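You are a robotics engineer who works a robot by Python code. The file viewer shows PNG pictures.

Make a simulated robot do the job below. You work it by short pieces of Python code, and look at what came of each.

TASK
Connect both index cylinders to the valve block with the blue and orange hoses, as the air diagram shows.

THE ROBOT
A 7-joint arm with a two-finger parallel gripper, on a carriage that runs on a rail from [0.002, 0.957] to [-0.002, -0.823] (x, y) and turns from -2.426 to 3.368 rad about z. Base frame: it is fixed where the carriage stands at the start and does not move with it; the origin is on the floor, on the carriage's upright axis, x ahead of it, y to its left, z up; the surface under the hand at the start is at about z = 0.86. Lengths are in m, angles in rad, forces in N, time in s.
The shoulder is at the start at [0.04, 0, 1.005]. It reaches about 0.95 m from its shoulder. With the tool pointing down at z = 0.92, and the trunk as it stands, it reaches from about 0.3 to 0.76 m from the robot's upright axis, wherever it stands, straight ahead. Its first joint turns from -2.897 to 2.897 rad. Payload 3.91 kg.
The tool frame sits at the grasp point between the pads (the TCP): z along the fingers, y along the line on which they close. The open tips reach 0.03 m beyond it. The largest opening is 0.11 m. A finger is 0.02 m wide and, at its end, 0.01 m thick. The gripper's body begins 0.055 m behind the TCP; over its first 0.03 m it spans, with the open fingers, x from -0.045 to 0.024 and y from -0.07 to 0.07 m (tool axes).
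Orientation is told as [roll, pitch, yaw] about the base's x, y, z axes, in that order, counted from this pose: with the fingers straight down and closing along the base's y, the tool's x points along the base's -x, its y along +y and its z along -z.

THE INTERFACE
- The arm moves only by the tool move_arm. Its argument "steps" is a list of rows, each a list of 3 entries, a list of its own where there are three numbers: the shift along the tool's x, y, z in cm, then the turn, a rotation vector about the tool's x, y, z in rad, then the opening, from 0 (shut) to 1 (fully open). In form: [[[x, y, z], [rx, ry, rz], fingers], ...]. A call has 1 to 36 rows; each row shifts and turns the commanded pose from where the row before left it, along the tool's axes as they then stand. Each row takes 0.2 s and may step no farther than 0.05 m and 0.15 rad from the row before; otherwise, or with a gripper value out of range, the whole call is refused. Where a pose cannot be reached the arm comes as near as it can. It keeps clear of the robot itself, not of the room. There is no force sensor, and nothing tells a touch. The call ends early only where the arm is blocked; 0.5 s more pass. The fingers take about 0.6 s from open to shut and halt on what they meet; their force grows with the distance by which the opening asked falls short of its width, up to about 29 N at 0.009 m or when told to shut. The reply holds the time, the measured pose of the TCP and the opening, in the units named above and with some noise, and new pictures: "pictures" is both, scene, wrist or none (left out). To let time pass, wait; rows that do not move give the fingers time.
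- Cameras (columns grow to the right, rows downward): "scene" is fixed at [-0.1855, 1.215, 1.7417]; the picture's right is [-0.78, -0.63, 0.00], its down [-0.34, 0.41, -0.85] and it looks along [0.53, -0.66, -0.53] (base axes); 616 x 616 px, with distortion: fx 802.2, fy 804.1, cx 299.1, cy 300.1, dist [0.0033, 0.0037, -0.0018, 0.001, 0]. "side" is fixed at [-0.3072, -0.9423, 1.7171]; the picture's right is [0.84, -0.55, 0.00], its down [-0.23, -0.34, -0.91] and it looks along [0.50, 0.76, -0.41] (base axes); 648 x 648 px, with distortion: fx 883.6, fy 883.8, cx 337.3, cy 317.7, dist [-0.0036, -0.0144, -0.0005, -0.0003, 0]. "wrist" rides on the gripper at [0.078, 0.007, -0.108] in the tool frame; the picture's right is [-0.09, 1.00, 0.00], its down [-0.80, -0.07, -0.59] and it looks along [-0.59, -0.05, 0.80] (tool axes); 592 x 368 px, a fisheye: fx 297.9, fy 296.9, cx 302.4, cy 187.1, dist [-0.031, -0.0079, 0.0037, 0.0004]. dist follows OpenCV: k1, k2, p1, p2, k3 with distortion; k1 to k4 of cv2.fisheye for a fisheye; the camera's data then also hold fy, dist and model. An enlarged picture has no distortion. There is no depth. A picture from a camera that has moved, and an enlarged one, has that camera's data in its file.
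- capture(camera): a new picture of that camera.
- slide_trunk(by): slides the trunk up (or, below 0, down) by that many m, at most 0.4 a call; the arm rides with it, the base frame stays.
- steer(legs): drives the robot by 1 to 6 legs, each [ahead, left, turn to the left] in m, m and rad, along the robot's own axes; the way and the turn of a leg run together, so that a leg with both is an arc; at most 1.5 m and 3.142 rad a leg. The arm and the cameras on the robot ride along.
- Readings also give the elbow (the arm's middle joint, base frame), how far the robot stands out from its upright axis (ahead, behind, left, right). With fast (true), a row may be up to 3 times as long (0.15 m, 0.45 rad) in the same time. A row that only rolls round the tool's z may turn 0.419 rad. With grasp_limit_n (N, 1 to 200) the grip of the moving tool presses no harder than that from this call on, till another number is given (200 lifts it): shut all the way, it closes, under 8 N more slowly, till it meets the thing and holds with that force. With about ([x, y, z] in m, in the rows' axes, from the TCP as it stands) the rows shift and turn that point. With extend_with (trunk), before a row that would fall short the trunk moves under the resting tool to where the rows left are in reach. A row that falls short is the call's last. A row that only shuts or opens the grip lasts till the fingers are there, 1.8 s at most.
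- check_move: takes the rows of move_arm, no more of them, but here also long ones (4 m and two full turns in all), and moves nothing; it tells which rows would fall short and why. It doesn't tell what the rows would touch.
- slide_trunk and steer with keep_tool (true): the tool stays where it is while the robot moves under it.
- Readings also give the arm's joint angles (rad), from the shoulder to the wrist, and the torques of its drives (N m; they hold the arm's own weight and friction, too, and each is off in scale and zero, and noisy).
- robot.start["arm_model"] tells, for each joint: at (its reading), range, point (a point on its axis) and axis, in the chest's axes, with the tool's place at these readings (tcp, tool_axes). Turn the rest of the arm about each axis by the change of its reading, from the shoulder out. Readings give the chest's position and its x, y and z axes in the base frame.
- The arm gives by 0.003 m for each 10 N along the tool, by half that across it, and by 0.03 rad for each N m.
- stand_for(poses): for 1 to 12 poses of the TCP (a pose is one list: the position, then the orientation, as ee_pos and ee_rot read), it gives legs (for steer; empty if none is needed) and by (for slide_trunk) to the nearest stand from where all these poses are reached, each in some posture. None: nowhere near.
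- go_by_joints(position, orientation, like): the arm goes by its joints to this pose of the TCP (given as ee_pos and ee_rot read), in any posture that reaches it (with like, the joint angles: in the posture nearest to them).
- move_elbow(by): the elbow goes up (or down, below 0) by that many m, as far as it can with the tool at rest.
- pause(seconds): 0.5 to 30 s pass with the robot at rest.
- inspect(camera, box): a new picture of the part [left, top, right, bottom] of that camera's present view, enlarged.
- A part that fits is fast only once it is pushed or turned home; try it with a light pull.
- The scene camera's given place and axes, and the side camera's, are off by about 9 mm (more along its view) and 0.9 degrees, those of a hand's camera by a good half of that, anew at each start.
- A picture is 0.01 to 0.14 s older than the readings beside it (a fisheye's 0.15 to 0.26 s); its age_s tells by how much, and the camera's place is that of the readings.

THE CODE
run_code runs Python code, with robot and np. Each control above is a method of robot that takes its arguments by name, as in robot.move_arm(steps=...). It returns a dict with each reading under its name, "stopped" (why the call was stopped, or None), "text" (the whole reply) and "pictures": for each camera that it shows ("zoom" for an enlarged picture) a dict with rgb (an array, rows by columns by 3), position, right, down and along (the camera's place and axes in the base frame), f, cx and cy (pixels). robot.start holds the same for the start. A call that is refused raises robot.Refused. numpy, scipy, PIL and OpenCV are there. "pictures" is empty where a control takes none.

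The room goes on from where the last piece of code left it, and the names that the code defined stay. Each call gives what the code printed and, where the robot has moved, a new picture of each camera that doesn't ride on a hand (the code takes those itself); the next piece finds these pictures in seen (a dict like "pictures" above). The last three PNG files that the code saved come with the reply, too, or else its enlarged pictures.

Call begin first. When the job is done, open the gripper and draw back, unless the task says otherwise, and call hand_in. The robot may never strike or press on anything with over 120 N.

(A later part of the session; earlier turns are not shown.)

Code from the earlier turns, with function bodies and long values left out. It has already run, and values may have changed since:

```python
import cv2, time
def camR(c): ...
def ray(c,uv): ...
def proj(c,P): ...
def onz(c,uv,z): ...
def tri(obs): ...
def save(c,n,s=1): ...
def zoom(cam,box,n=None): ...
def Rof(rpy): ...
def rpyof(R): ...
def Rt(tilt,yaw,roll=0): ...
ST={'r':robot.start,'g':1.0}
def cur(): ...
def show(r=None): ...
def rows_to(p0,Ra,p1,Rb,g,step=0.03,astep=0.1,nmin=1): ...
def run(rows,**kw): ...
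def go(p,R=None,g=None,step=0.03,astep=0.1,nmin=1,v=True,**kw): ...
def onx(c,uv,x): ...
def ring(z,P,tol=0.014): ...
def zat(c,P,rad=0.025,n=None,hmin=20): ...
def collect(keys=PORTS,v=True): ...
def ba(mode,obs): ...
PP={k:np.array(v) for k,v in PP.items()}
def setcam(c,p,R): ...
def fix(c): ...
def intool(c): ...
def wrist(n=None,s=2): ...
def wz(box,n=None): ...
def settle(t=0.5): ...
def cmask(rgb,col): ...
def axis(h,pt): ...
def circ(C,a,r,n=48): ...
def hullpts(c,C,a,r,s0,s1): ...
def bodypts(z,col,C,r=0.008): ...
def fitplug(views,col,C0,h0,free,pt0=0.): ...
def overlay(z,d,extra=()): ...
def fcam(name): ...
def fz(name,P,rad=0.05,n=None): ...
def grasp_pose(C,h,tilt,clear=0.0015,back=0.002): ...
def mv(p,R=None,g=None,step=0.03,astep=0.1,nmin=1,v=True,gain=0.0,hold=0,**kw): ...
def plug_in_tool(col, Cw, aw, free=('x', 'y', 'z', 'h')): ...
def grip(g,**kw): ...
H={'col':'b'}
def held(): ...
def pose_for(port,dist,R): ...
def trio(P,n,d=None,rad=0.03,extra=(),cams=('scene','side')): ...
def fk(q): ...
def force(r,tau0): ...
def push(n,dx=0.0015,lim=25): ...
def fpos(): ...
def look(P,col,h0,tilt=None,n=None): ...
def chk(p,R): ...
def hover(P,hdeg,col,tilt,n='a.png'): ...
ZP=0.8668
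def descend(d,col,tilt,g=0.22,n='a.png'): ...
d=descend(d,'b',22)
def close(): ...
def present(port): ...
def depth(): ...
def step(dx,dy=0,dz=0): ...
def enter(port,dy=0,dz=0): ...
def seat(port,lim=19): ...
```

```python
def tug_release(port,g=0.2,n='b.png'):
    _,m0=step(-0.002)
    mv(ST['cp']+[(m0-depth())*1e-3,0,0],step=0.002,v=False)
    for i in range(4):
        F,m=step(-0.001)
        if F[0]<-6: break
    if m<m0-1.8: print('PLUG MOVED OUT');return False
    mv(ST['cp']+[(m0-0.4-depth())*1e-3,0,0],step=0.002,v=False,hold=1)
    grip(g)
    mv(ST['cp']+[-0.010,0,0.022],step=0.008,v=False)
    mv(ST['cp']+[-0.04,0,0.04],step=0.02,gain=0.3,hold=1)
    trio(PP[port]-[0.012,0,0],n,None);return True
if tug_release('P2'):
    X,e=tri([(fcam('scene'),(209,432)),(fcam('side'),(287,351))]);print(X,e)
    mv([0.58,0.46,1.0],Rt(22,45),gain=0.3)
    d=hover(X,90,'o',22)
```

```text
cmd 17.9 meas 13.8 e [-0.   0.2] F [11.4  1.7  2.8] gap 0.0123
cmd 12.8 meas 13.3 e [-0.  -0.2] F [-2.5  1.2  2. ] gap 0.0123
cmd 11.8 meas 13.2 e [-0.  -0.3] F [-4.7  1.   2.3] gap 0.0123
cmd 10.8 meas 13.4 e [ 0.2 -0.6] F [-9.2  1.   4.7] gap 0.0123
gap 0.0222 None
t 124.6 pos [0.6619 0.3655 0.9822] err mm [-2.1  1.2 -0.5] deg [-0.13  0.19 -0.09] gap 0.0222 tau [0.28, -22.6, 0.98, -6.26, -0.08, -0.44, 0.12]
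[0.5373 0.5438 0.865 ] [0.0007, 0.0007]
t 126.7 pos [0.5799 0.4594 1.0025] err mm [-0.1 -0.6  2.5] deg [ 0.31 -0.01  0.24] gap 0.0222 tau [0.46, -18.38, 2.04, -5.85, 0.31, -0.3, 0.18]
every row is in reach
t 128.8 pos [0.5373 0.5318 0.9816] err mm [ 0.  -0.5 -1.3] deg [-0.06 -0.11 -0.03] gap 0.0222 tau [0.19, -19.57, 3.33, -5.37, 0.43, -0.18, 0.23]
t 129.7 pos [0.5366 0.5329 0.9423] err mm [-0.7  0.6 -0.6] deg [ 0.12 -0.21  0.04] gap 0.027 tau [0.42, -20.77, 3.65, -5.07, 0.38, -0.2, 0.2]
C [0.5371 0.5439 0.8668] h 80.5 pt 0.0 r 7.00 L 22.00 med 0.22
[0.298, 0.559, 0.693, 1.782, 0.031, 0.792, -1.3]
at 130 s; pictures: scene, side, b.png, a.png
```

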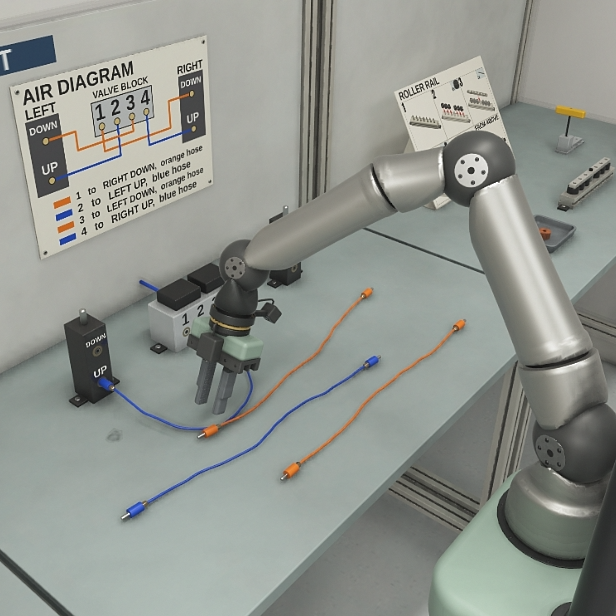

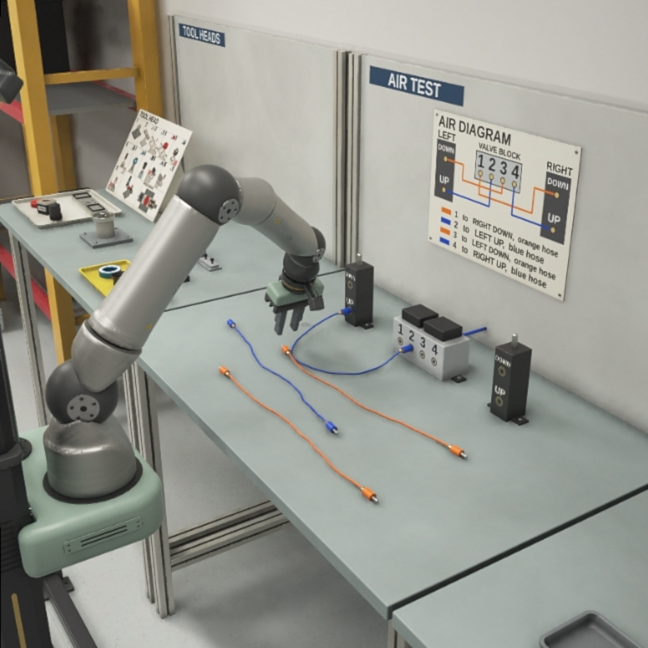

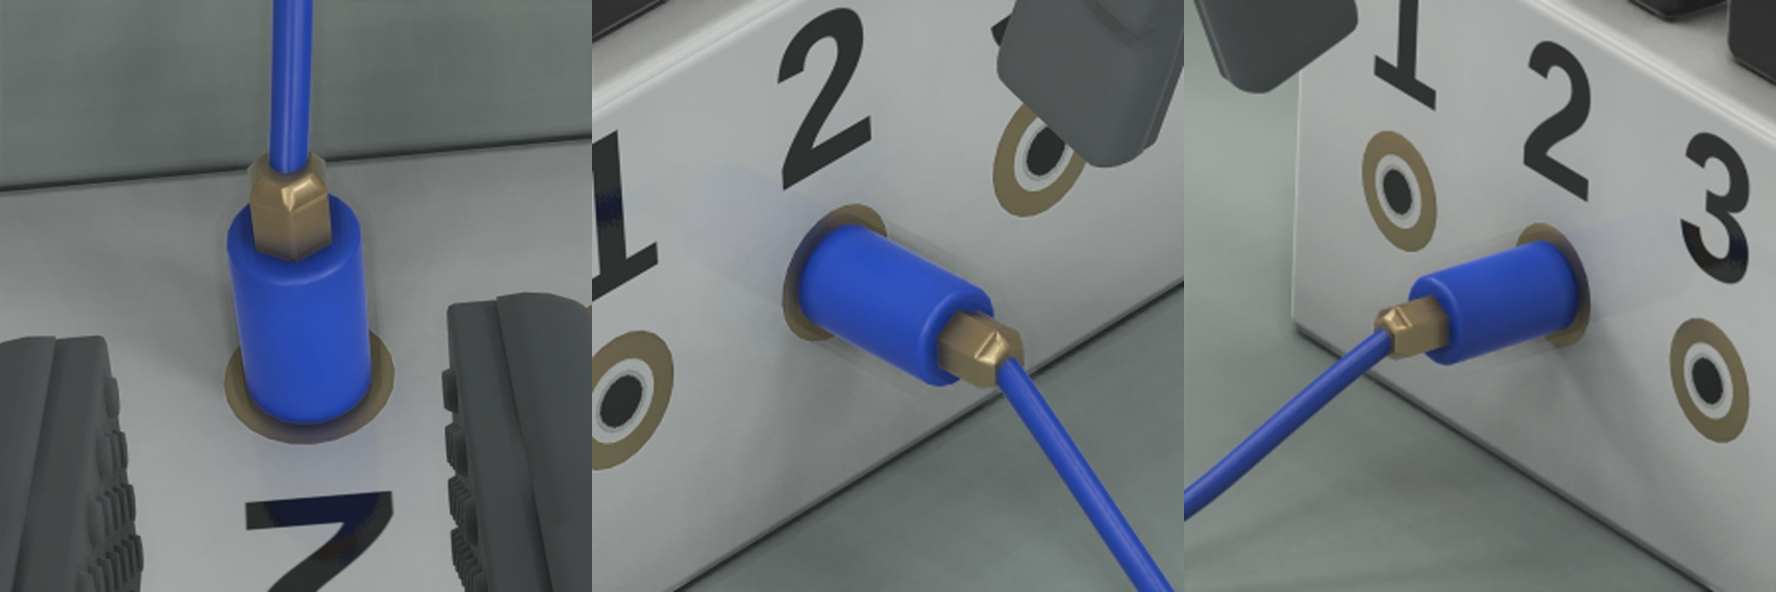

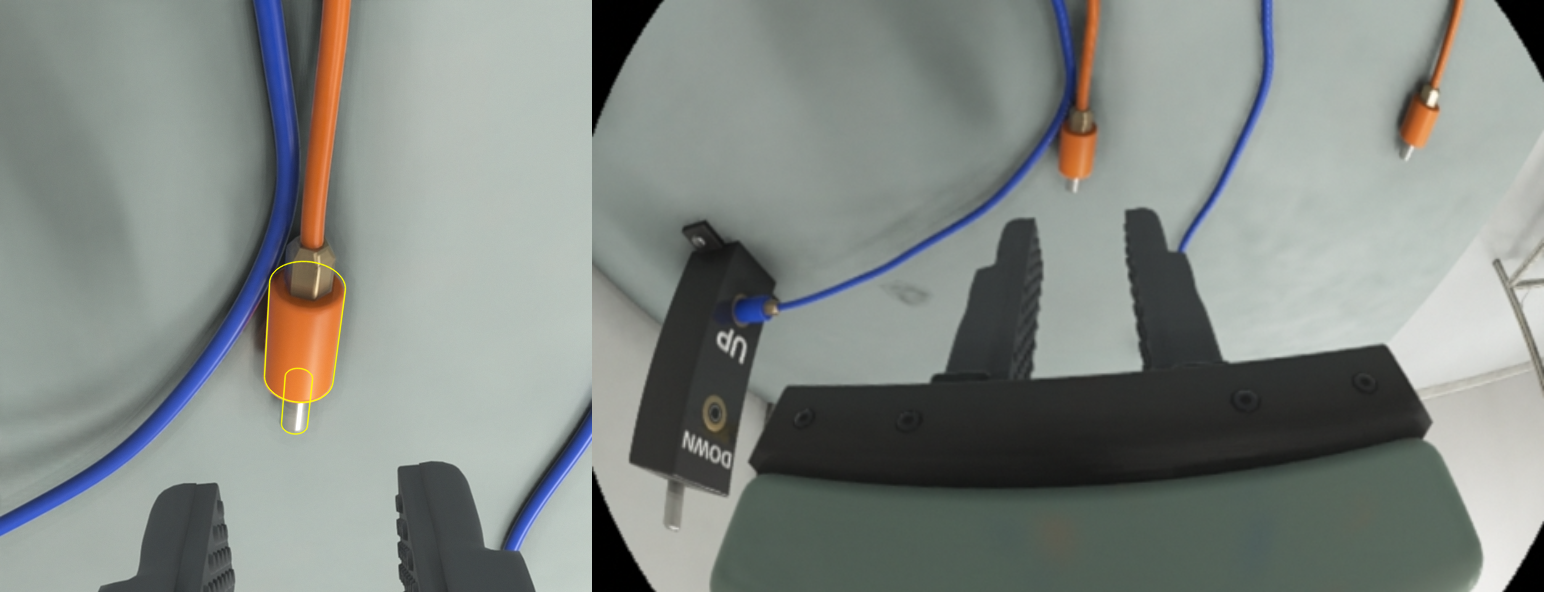

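```python
a=d['a'];pg,Rg=grasp_pose(d['C'],d['h'],22,clear=0.002)
pp=pg+a*0.0275
mv(pp+[0,0,0.02],Rg,g=0.13,gain=0.3,step=0.015,hold=1)
mv(pp,Rg,step=0.005,hold=2)
Z=trio(d['C']+a*0.01,'a.png',None,rad=0.04)
```

```text
t 130.8 pos [0.5403 0.5592 0.9128] err mm [ 0.5 -0.5 -0.6] deg [-0.04  0.11  0.01] gap 0.014 tau [0.66, -21.49, 3.7, -4.61, 0.27, -0.24, 0.17]
t 132.0 pos [0.5413 0.5595 0.8939] err mm [ 1.5 -0.2  0.5] deg [-0.04  0.11  0.13] gap 0.014 tau [0.66, -22.07, 3.7, -4.57, 0.24, -0.24, 0.22]
at 132 s; pictures: scene, side, a.png
```

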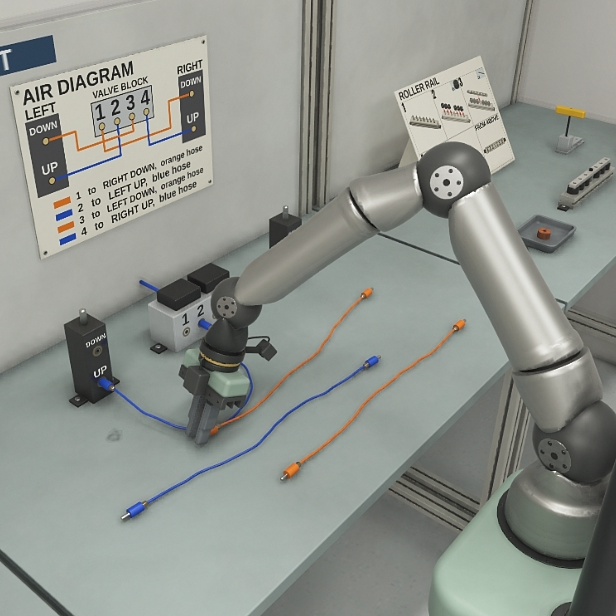

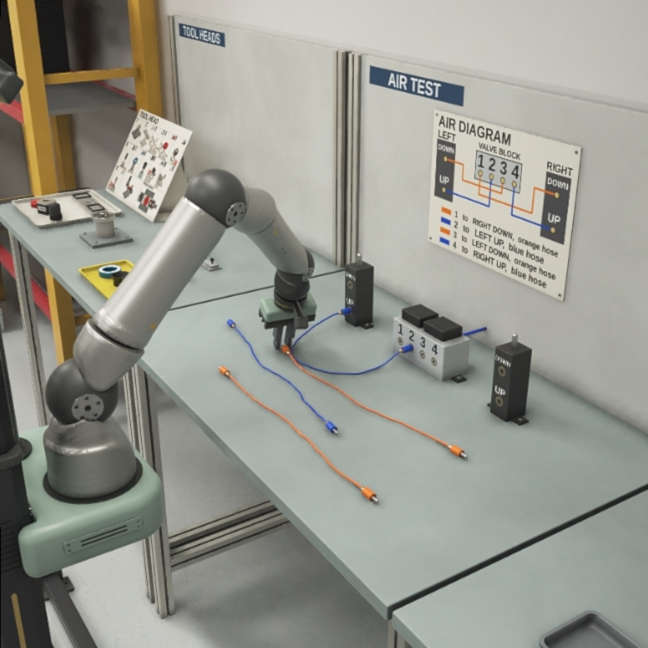

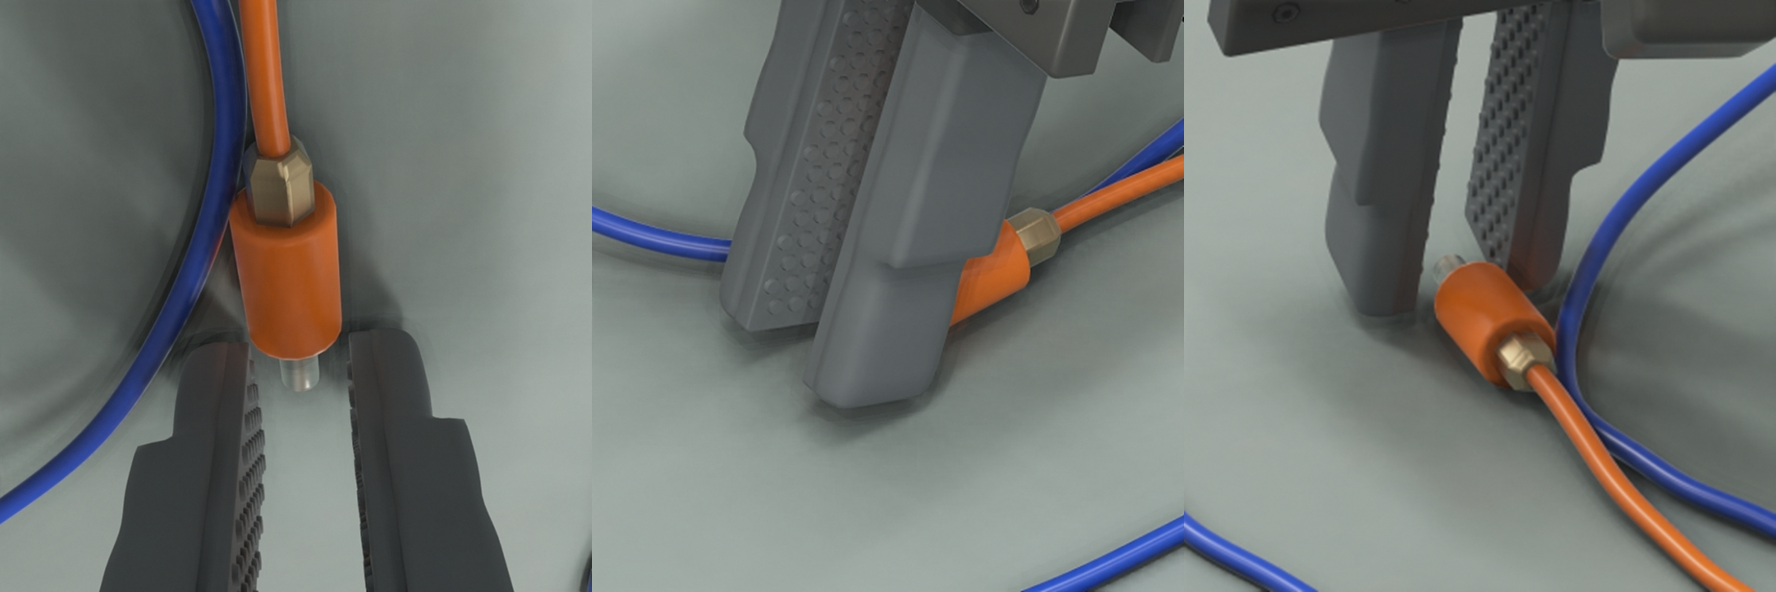

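```python
grip(0.07);grip(0.03)
mv(ST['cp']+[0,0,0.002],v=False)
mv(ST['cp']+[-0.024,0.003,0],Rt(22,np.degrees(d['h'])+5),step=0.005,v=False)
mv(ST['cp']+[0,0,-0.002],v=False,hold=1)
grip(0.14)
mv(ST['cp']+[0,0,0.025],step=0.01,v=False)
P=d['C']+[-0.022,0.003,0]
pg,Rg=grasp_pose(P,d['h']+0.08,22)
mv(pg+[0,0,0.045],Rg,g=0.22,gain=0.3,hold=2)
z,d=look(P,'o',d['h']+0.08)
save(np.hstack([overlay(z,d),cv2.resize(wrist()['rgb'],(952,592)),np.repeat(cmask(z['rgb'],'o')[...,None]*255,3,2)]),'a.png')
```

```text
gap 0.0084 None
gap 0.005 None
gap 0.0154 None
t 138.9 pos [0.5147 0.5347 0.9383] err mm [ 0.6 -0.8  0.4] deg [-0.12 -0.04  0.23] gap 0.0242 tau [-0.08, -18.48, 3.13, -5.1, 0.16, -0.09, 0.21]
C [0.5142 0.5458 0.8668] h 86.2 pt 0.0 r 7.00 L 22.00 med 0.18
at 139 s; pictures: scene, side
```

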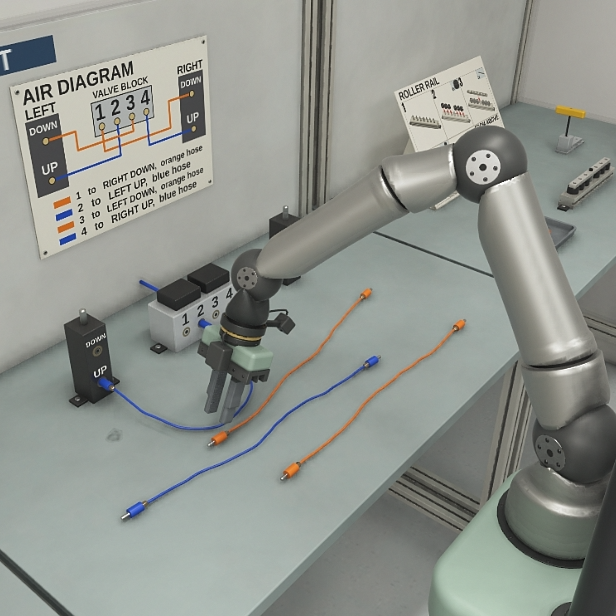

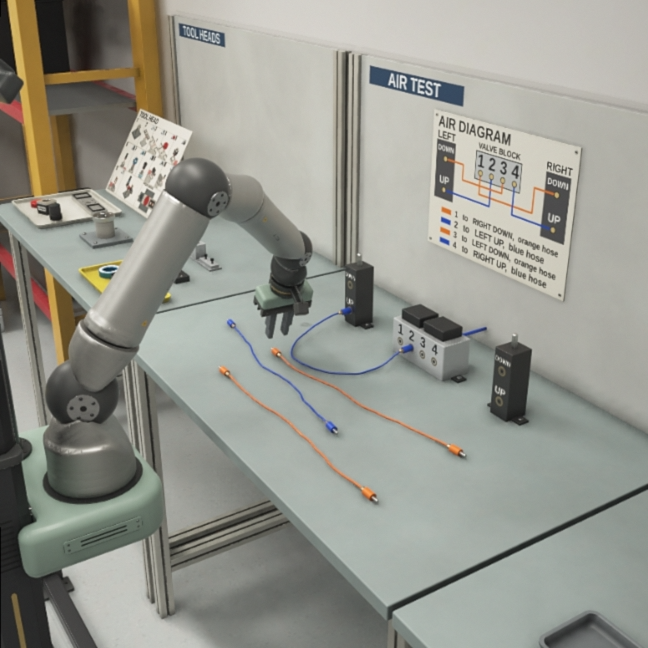

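```python
d=descend(d,'o',22,g=0.2)
```

```text
t 140.6 pos [0.5145 0.5335 0.9079] err mm [ 1.  -0.8 -0.5] deg [-0.17  0.01 -0.02] gap 0.0226 tau [-0.01, -19.88, 3.72, -4.66, 0.34, -0.16, 0.12]
C [0.5146 0.5463 0.8668] h 87.3 pt 0.0 r 7.00 L 22.00 med 0.11
t 142.5 pos [0.5124 0.5349 0.8917] err mm [-1.6  0.1 -0.7] deg [-0.11  0.06 -0.22] gap 0.0226 tau [0.5, -20.47, 3.63, -4.54, 0.22, -0.12, 0.16]
C [0.5187 0.5478 0.8668] h 87.7 pt 0.0 r 7.00 L 22.00 med 0.37
{'col': 'o', 'C': array([-0.0027, -0.0041,  0.0286]), 'a': array([-0.9272,  0.0083,  0.3746]), 'tilt': 22}
at 143 s; pictures: scene, side, a.png
```

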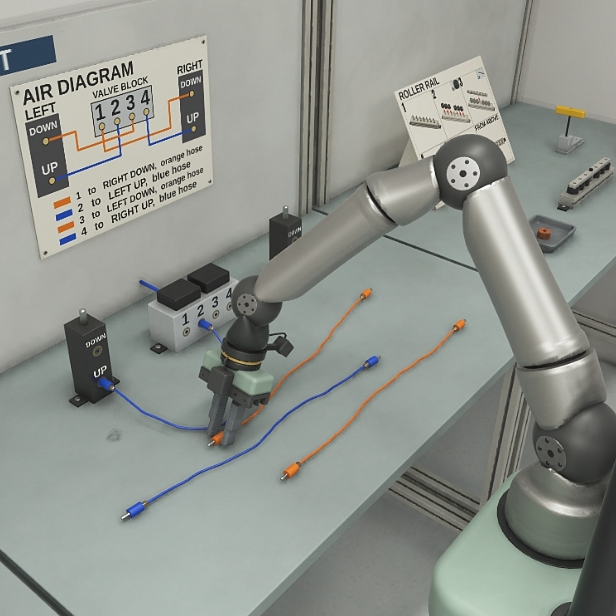

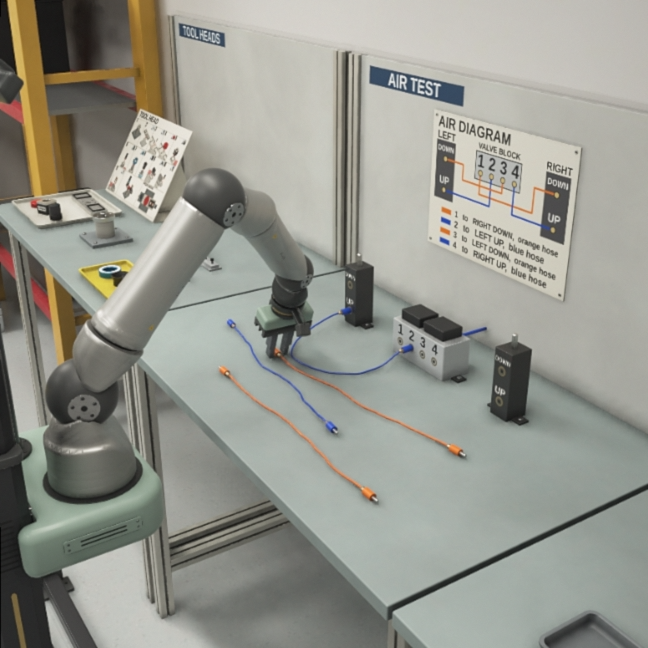

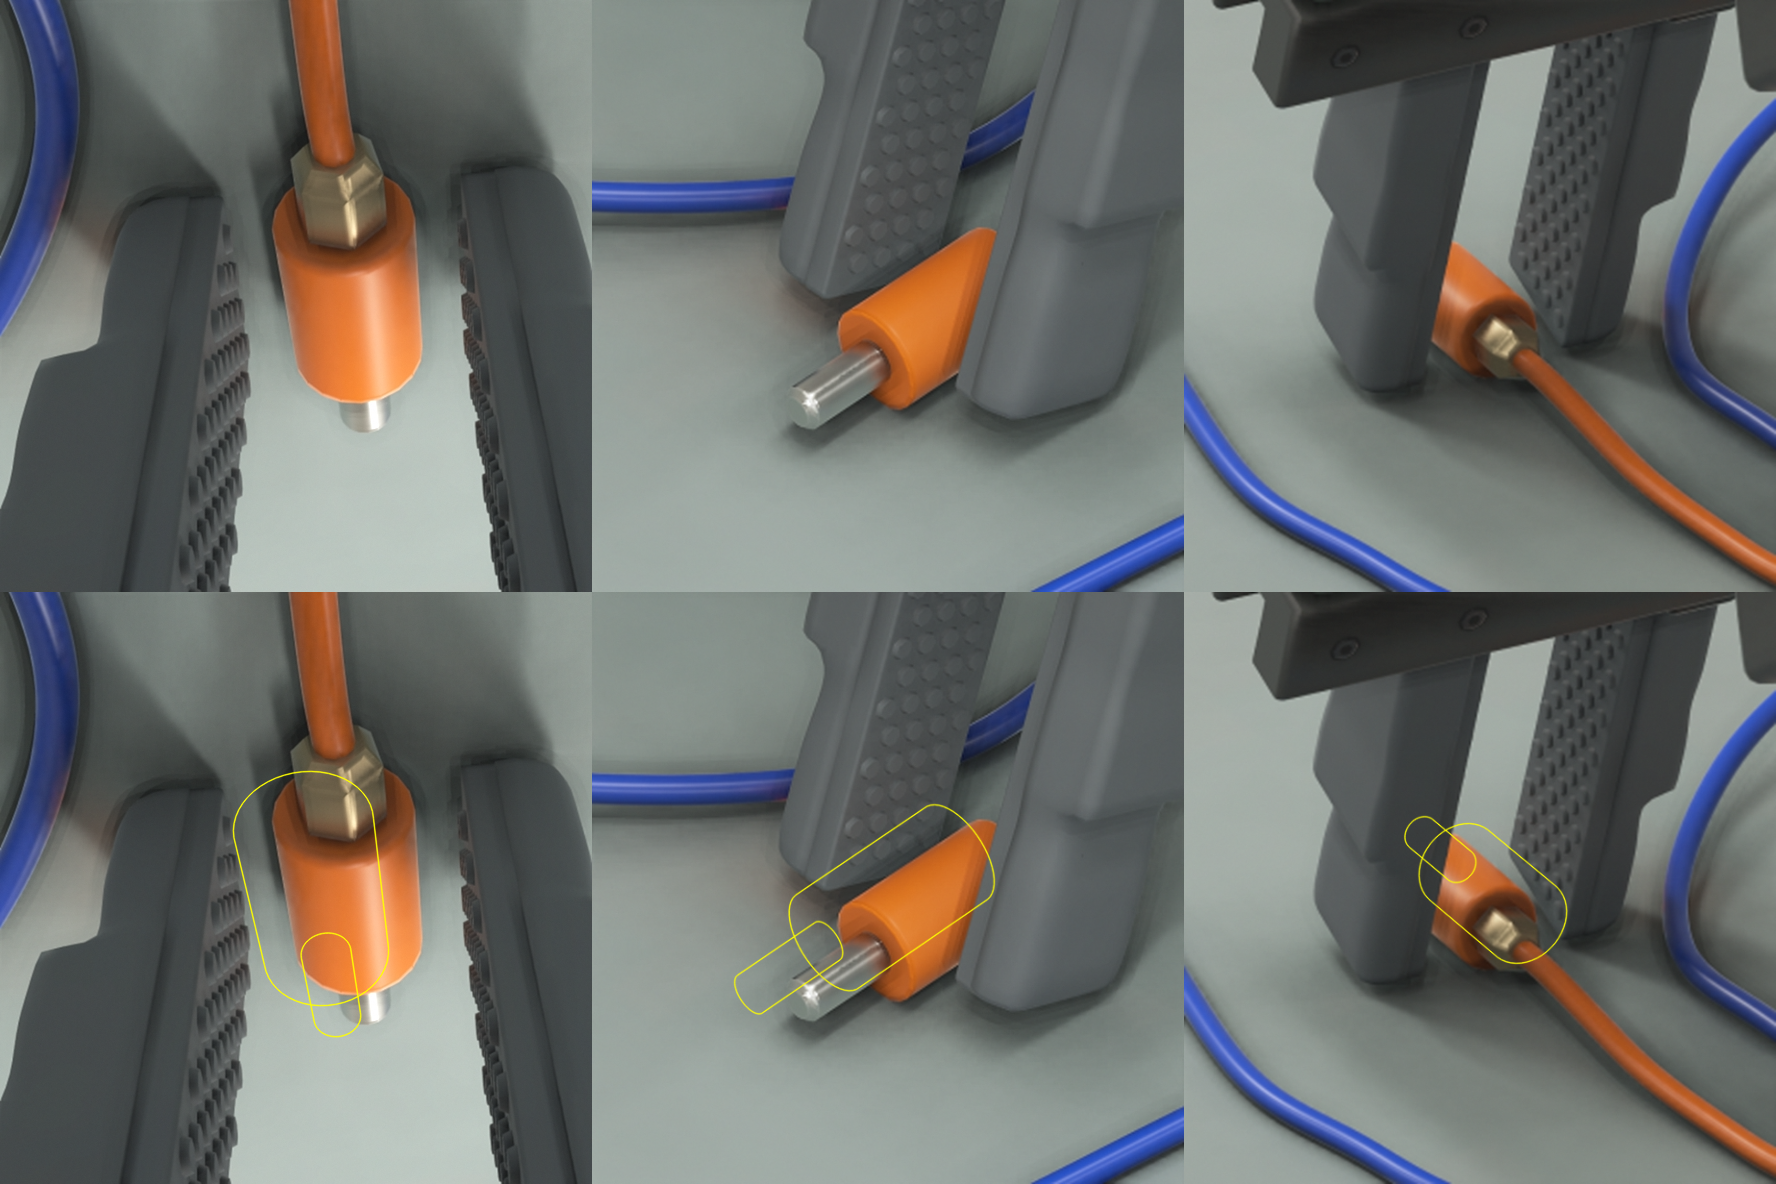

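```python
def cmask(rgb,col):
    im=rgb.astype(float);R_,G_,B_=im[...,0],im[...,1],im[...,2];s=im.sum(2)/3+20
    if col=='b': v=(B_-(R_+G_)/2)/s; m=v>0.32
    else:
        v=(R_-G_)/s; m=((v>0.33)&(R_-B_>0.5*s))|((v>0.12)&(R_>200)&(R_-G_>0.9*(G_-B_)))
    return m.astype(np.uint8)
z,d=plug_in_tool('o',np.array([0.5146,0.5463,ZP]),axis(np.radians(87.3),0),('x','y','h'))
H['C']=ST['cR'].T@(d['C']-ST['cp']);H['a']=ST['cR'].T@d['a'];print(H)
save(np.hstack([overlay(z,d),np.repeat(cmask(z['rgb'],'o')[...,None]*255,3,2)]),'a.png')
```

```text
C [0.5148 0.5464 0.8668] h 87.5 pt 0.0 r 7.00 L 22.00 med 0.10
{'col': 'o', 'C': array([-0.0012, -0.0002,  0.028 ]), 'a': array([-0.9272,  0.004 ,  0.3746]), 'tilt': 22}
at 143 s; pictures: a.png
```

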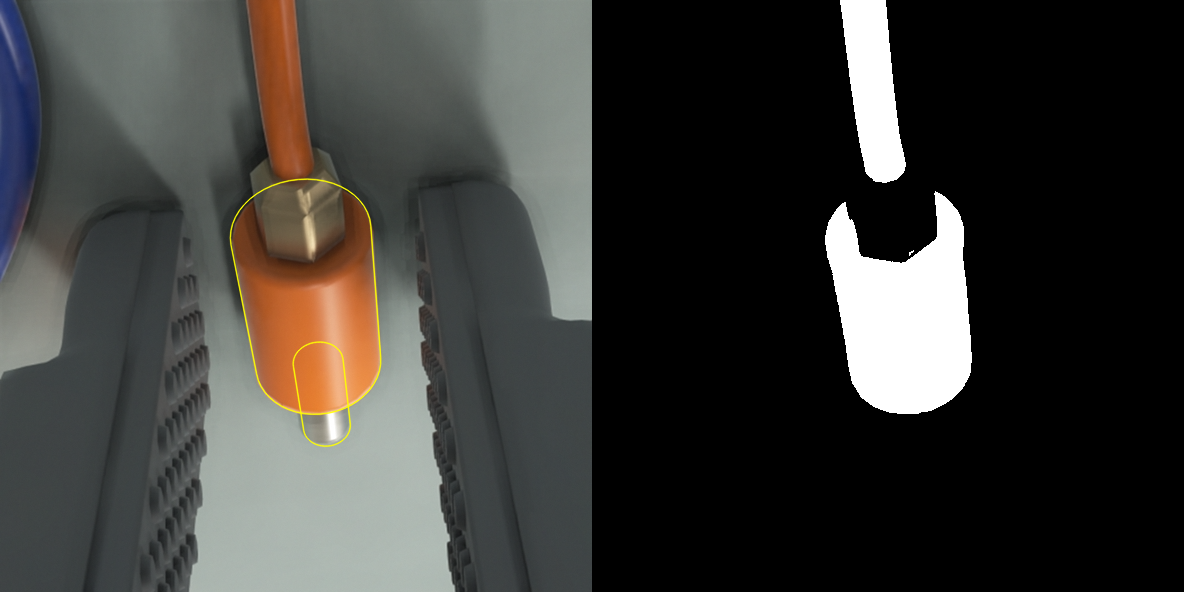

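```python
close()
mv(ST['cp']+[-0.005,0.0,0.05],step=0.012,v=False)
mv([0.52,0.57,1.02],Rt(22,70),step=0.02,astep=0.08,gain=0.3)
mv([0.60,0.60,1.02],Rt(22,25),step=0.02,astep=0.08,gain=0.3)
Z=present('LD')
```

```text
gap 0.0184 None
gap 0.0126 None
t 147.2 pos [0.5217 0.5692 1.0187] err mm [ 1.7 -0.8 -1.3] deg [-0.07  0.14  0.12] gap 0.0126 tau [0.68, -17.49, 3.04, -5.61, 0.44, -0.43, 0.12]
t 149.9 pos [0.5995 0.5998 1.02  ] err mm [-0.5 -0.2  0. ] deg [ 0.17 -0.24 -0.28] gap 0.0126 tau [0.31, -22.12, 1.79, -5.91, 0.02, -0.61, 0.12]
t 151.5 pos [0.663  0.5946 0.9839] err mm [-1.4 -0.4 -0.3] deg [ 0.11 -0.06 -0.13] gap 0.0127 tau [-0.21, -25.74, 0.54, -6.35, -0.22, -0.38, 0.23]
t 152.7 pos [0.6902 0.5962 0.9849] err mm [0.8 1.2 0.7] deg [ 0.    0.11 -0.23] gap 0.0127 tau [-0.18, -27.67, 0.62, -6.22, -0.32, -0.54, 0.21]
at 153 s; pictures: scene, side, a.png
```

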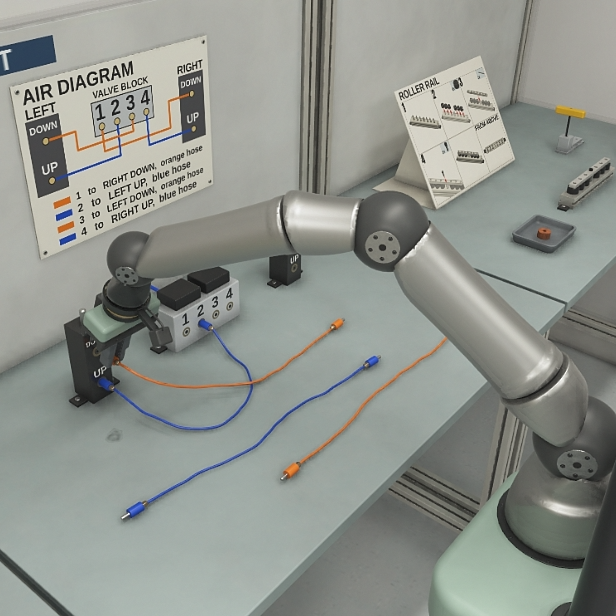

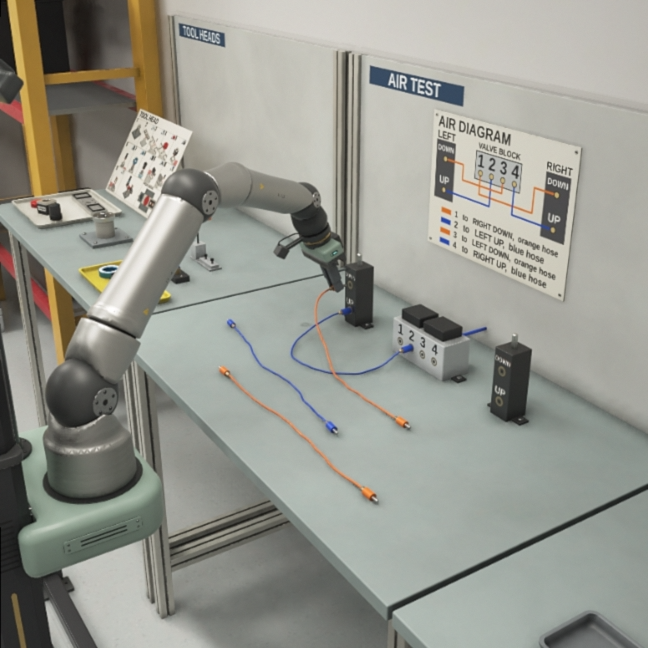

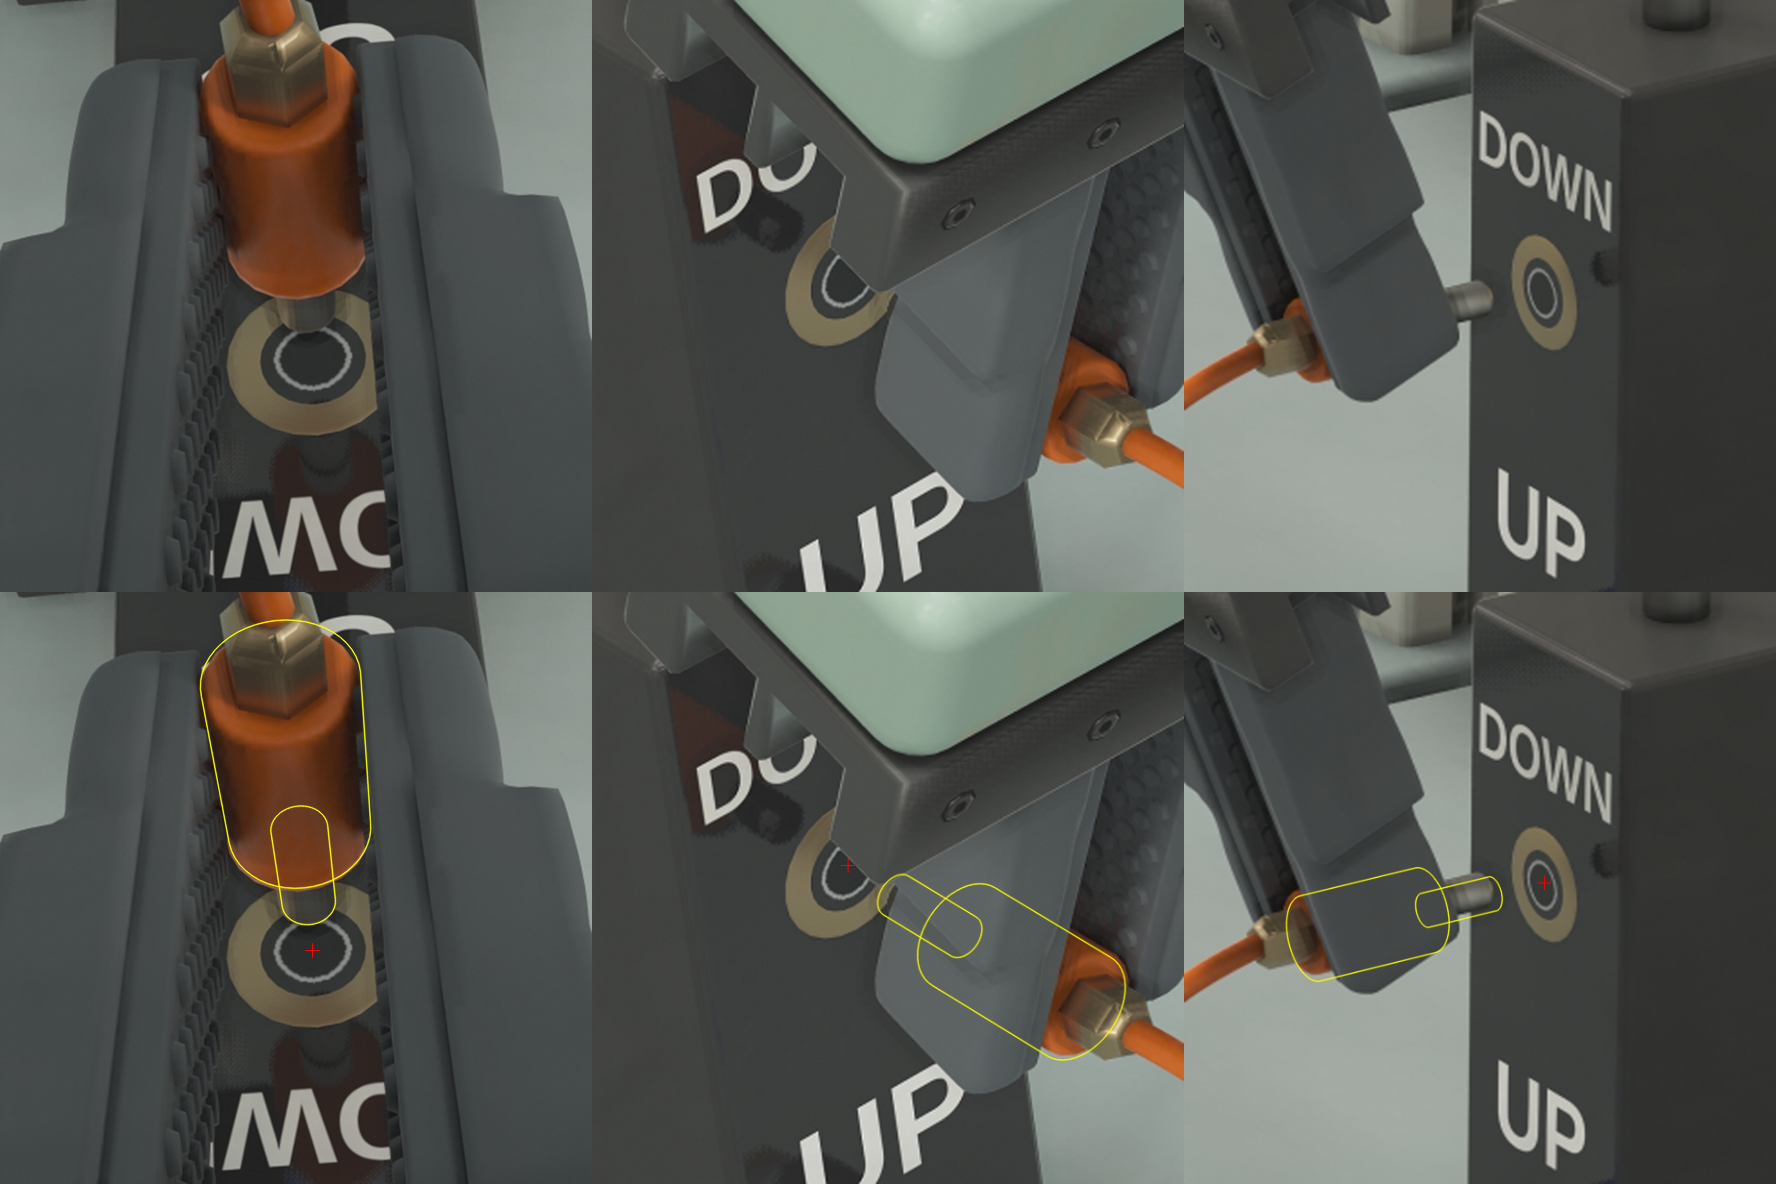

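```python
if enter('LD',dy=-0.0003,dz=-0.0008): Z=seat('LD')
else: Z=trio(PP['LD']-[0.010,0,0],'a.png')
```

```text
cmd -1.5 meas -1.5 e [-0.2 -0.5] F [-0.2 -0.1  0.2] gap 0.0127
cmd 0.3 meas -0.5 e [ 0.  -0.9] F [-0.3 -0.3  0.3] gap 0.0127
cmd 2.1 meas 2.2 e [-0.3  0.5] F [-0.2  0.   0.1] gap 0.0127
cmd 3.9 meas 3.0 e [-0.5 -0.8] F [ 0.6 -0.9  1.9] gap 0.0127
cmd 5.7 meas 4.6 e [-0.1 -0.3] F [ 2.4 -0.7  0.4] gap 0.0127
cmd 7.5 meas 6.0 e [ 0.7 -0.7] F [ 4.6 -0.5  2.3] gap 0.0127
cmd 8.7 meas 7.6 e [0.8 0.4] F [ 3.5 -0.2  2.9] gap 0.0127
cmd 9.9 meas 7.7 e [0.8 0.4] F [ 4.1 -0.1  3.1] gap 0.0127
cmd 11.1 meas 9.5 e [ 0.6 -0.2] F [6.  0.2 2.7] gap 0.0127
cmd 12.3 meas 9.9 e [ 0.6 -0.3] F [ 7.6 -0.6  1.1] gap 0.0127
cmd 13.5 meas 9.2 e [ 0.  -0.6] F [10.   0.2  2. ] gap 0.0127
cmd 14.7 meas 11.9 e [ 0.6 -0.2] F [11.8  0.9  0.8] gap 0.0127
cmd 15.9 meas 12.8 e [0.2 0.2] F [10.5  0.5  2.1] gap 0.0127
cmd 17.1 meas 13.3 e [0.2 0.2] F [10.   0.6  2. ] gap 0.0127
cmd 18.3 meas 15.0 e [ 1.1 -0.7] F [11.2  0.8  2.4] gap 0.0127
cmd 19.5 meas 15.0 e [ 1.1 -0.7] F [11.1  0.7  2.7] gap 0.0127
cmd 20.7 meas 15.1 e [ 1.1 -0.6] F [15.   1.4  2.7] gap 0.0126
at 164 s; pictures: scene, side, a.png
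```

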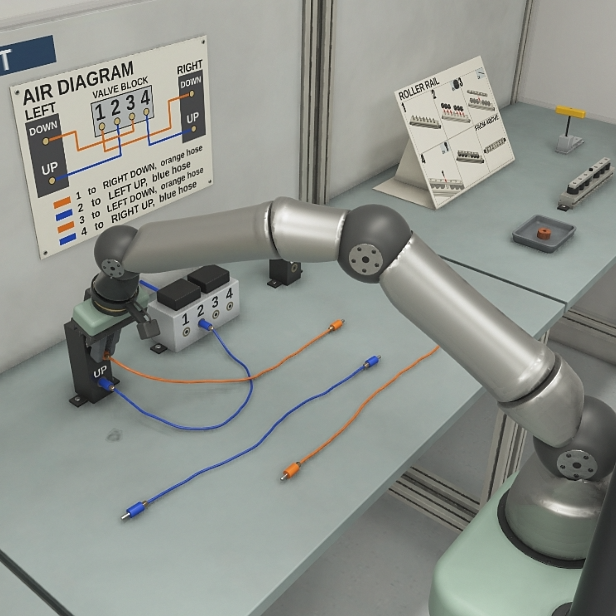

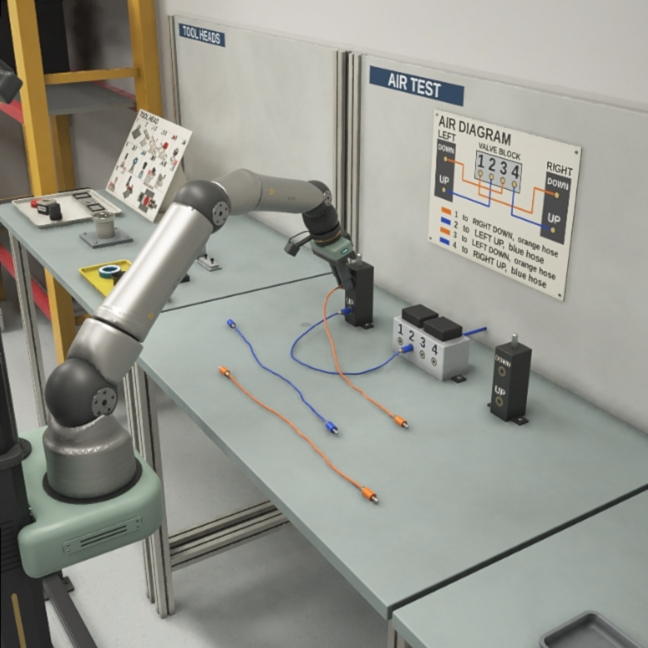

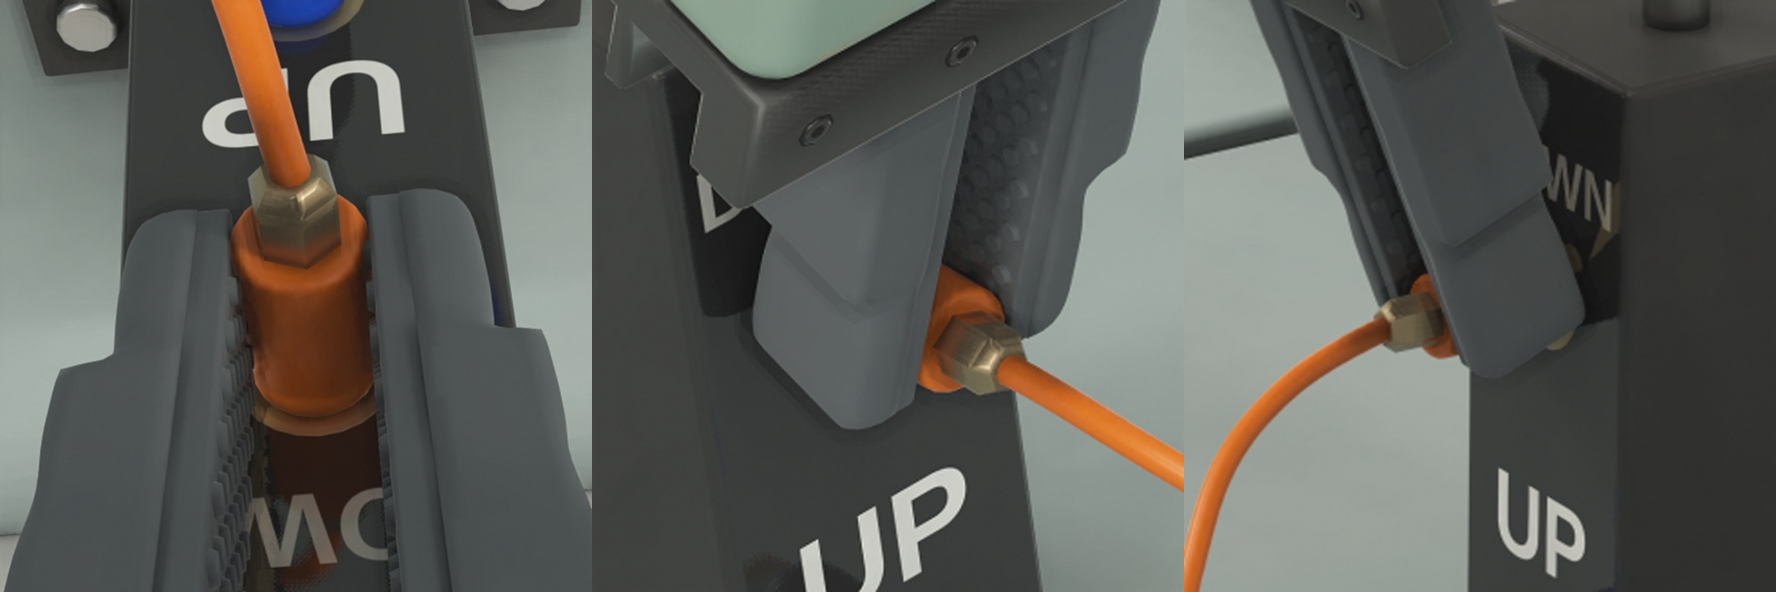

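```python
if tug_release('LD'):
    X,e=tri([(fcam('scene'),(337,325)),(fcam('side'),(401,421))]);print(X,e)
    mv([0.60,0.42,1.05],Rt(22,-30),gain=0.3)
    d=hover(X,-85,'o',22)
```

```text
cmd 18.7 meas 15.0 e [ 1.1 -0.7] F [12.   0.8  2.4] gap 0.0126
cmd 14.0 meas 14.8 e [ 1.1 -1. ] F [ 0.2 -0.8  3.8] gap 0.0126
cmd 13.0 meas 14.7 e [ 1.  -1.1] F [-3.7 -1.1  4.5] gap 0.0126
cmd 12.0 meas 14.6 e [ 1.  -1.2] F [-6.  -2.3  4.3] gap 0.0126
cmd 11.0 meas 14.5 e [ 0.9 -1.5] F [-10.   -3.2   4.5] gap 0.0126
gap 0.0226 None
t 170.3 pos [0.6639 0.5939 1.0466] err mm [-0.1 -1.2  1. ] deg [-0.05  0.08 -0.18] gap 0.0226 tau [0.49, -24.9, 0.76, -6.54, -0.13, -0.37, 0.13]
[0.5643 0.1719 0.8685] [0.0014, 0.0014]
t 172.1 pos [0.601  0.4209 1.0494] err mm [ 1.   0.9 -0.6] deg [-0.02  0.07 -0.16] gap 0.0226 tau [0.42, -19.94, -0.33, -6.39, -0.51, -0.28, 0.11]
every row is in reach
t 174.2 pos [0.5649 0.181  0.9814] err mm [ 1.6 -2.3 -1.5] deg [ 0.07 -0.1   0.36] gap 0.0226 tau [0.17, -21.42, -1.07, -5.65, -0.58, -0.21, 0.22]
t 175.0 pos [0.5624 0.1824 0.9437] err mm [-0.9 -0.9  0.8] deg [ 0.07 -0.1   0.36] gap 0.0276 tau [0.16, -22.02, -1.36, -5.23, -0.4, -0.17, 0.14]
C [0.565  0.1744 0.8668] h -92.0 pt 0.0 r 7.00 L 22.00 med 0.12
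[-0.14, 0.525, -0.396, 1.728, -0.237, 0.822, 1.435]
at 175 s; pictures: scene, side, b.png, a.png
```

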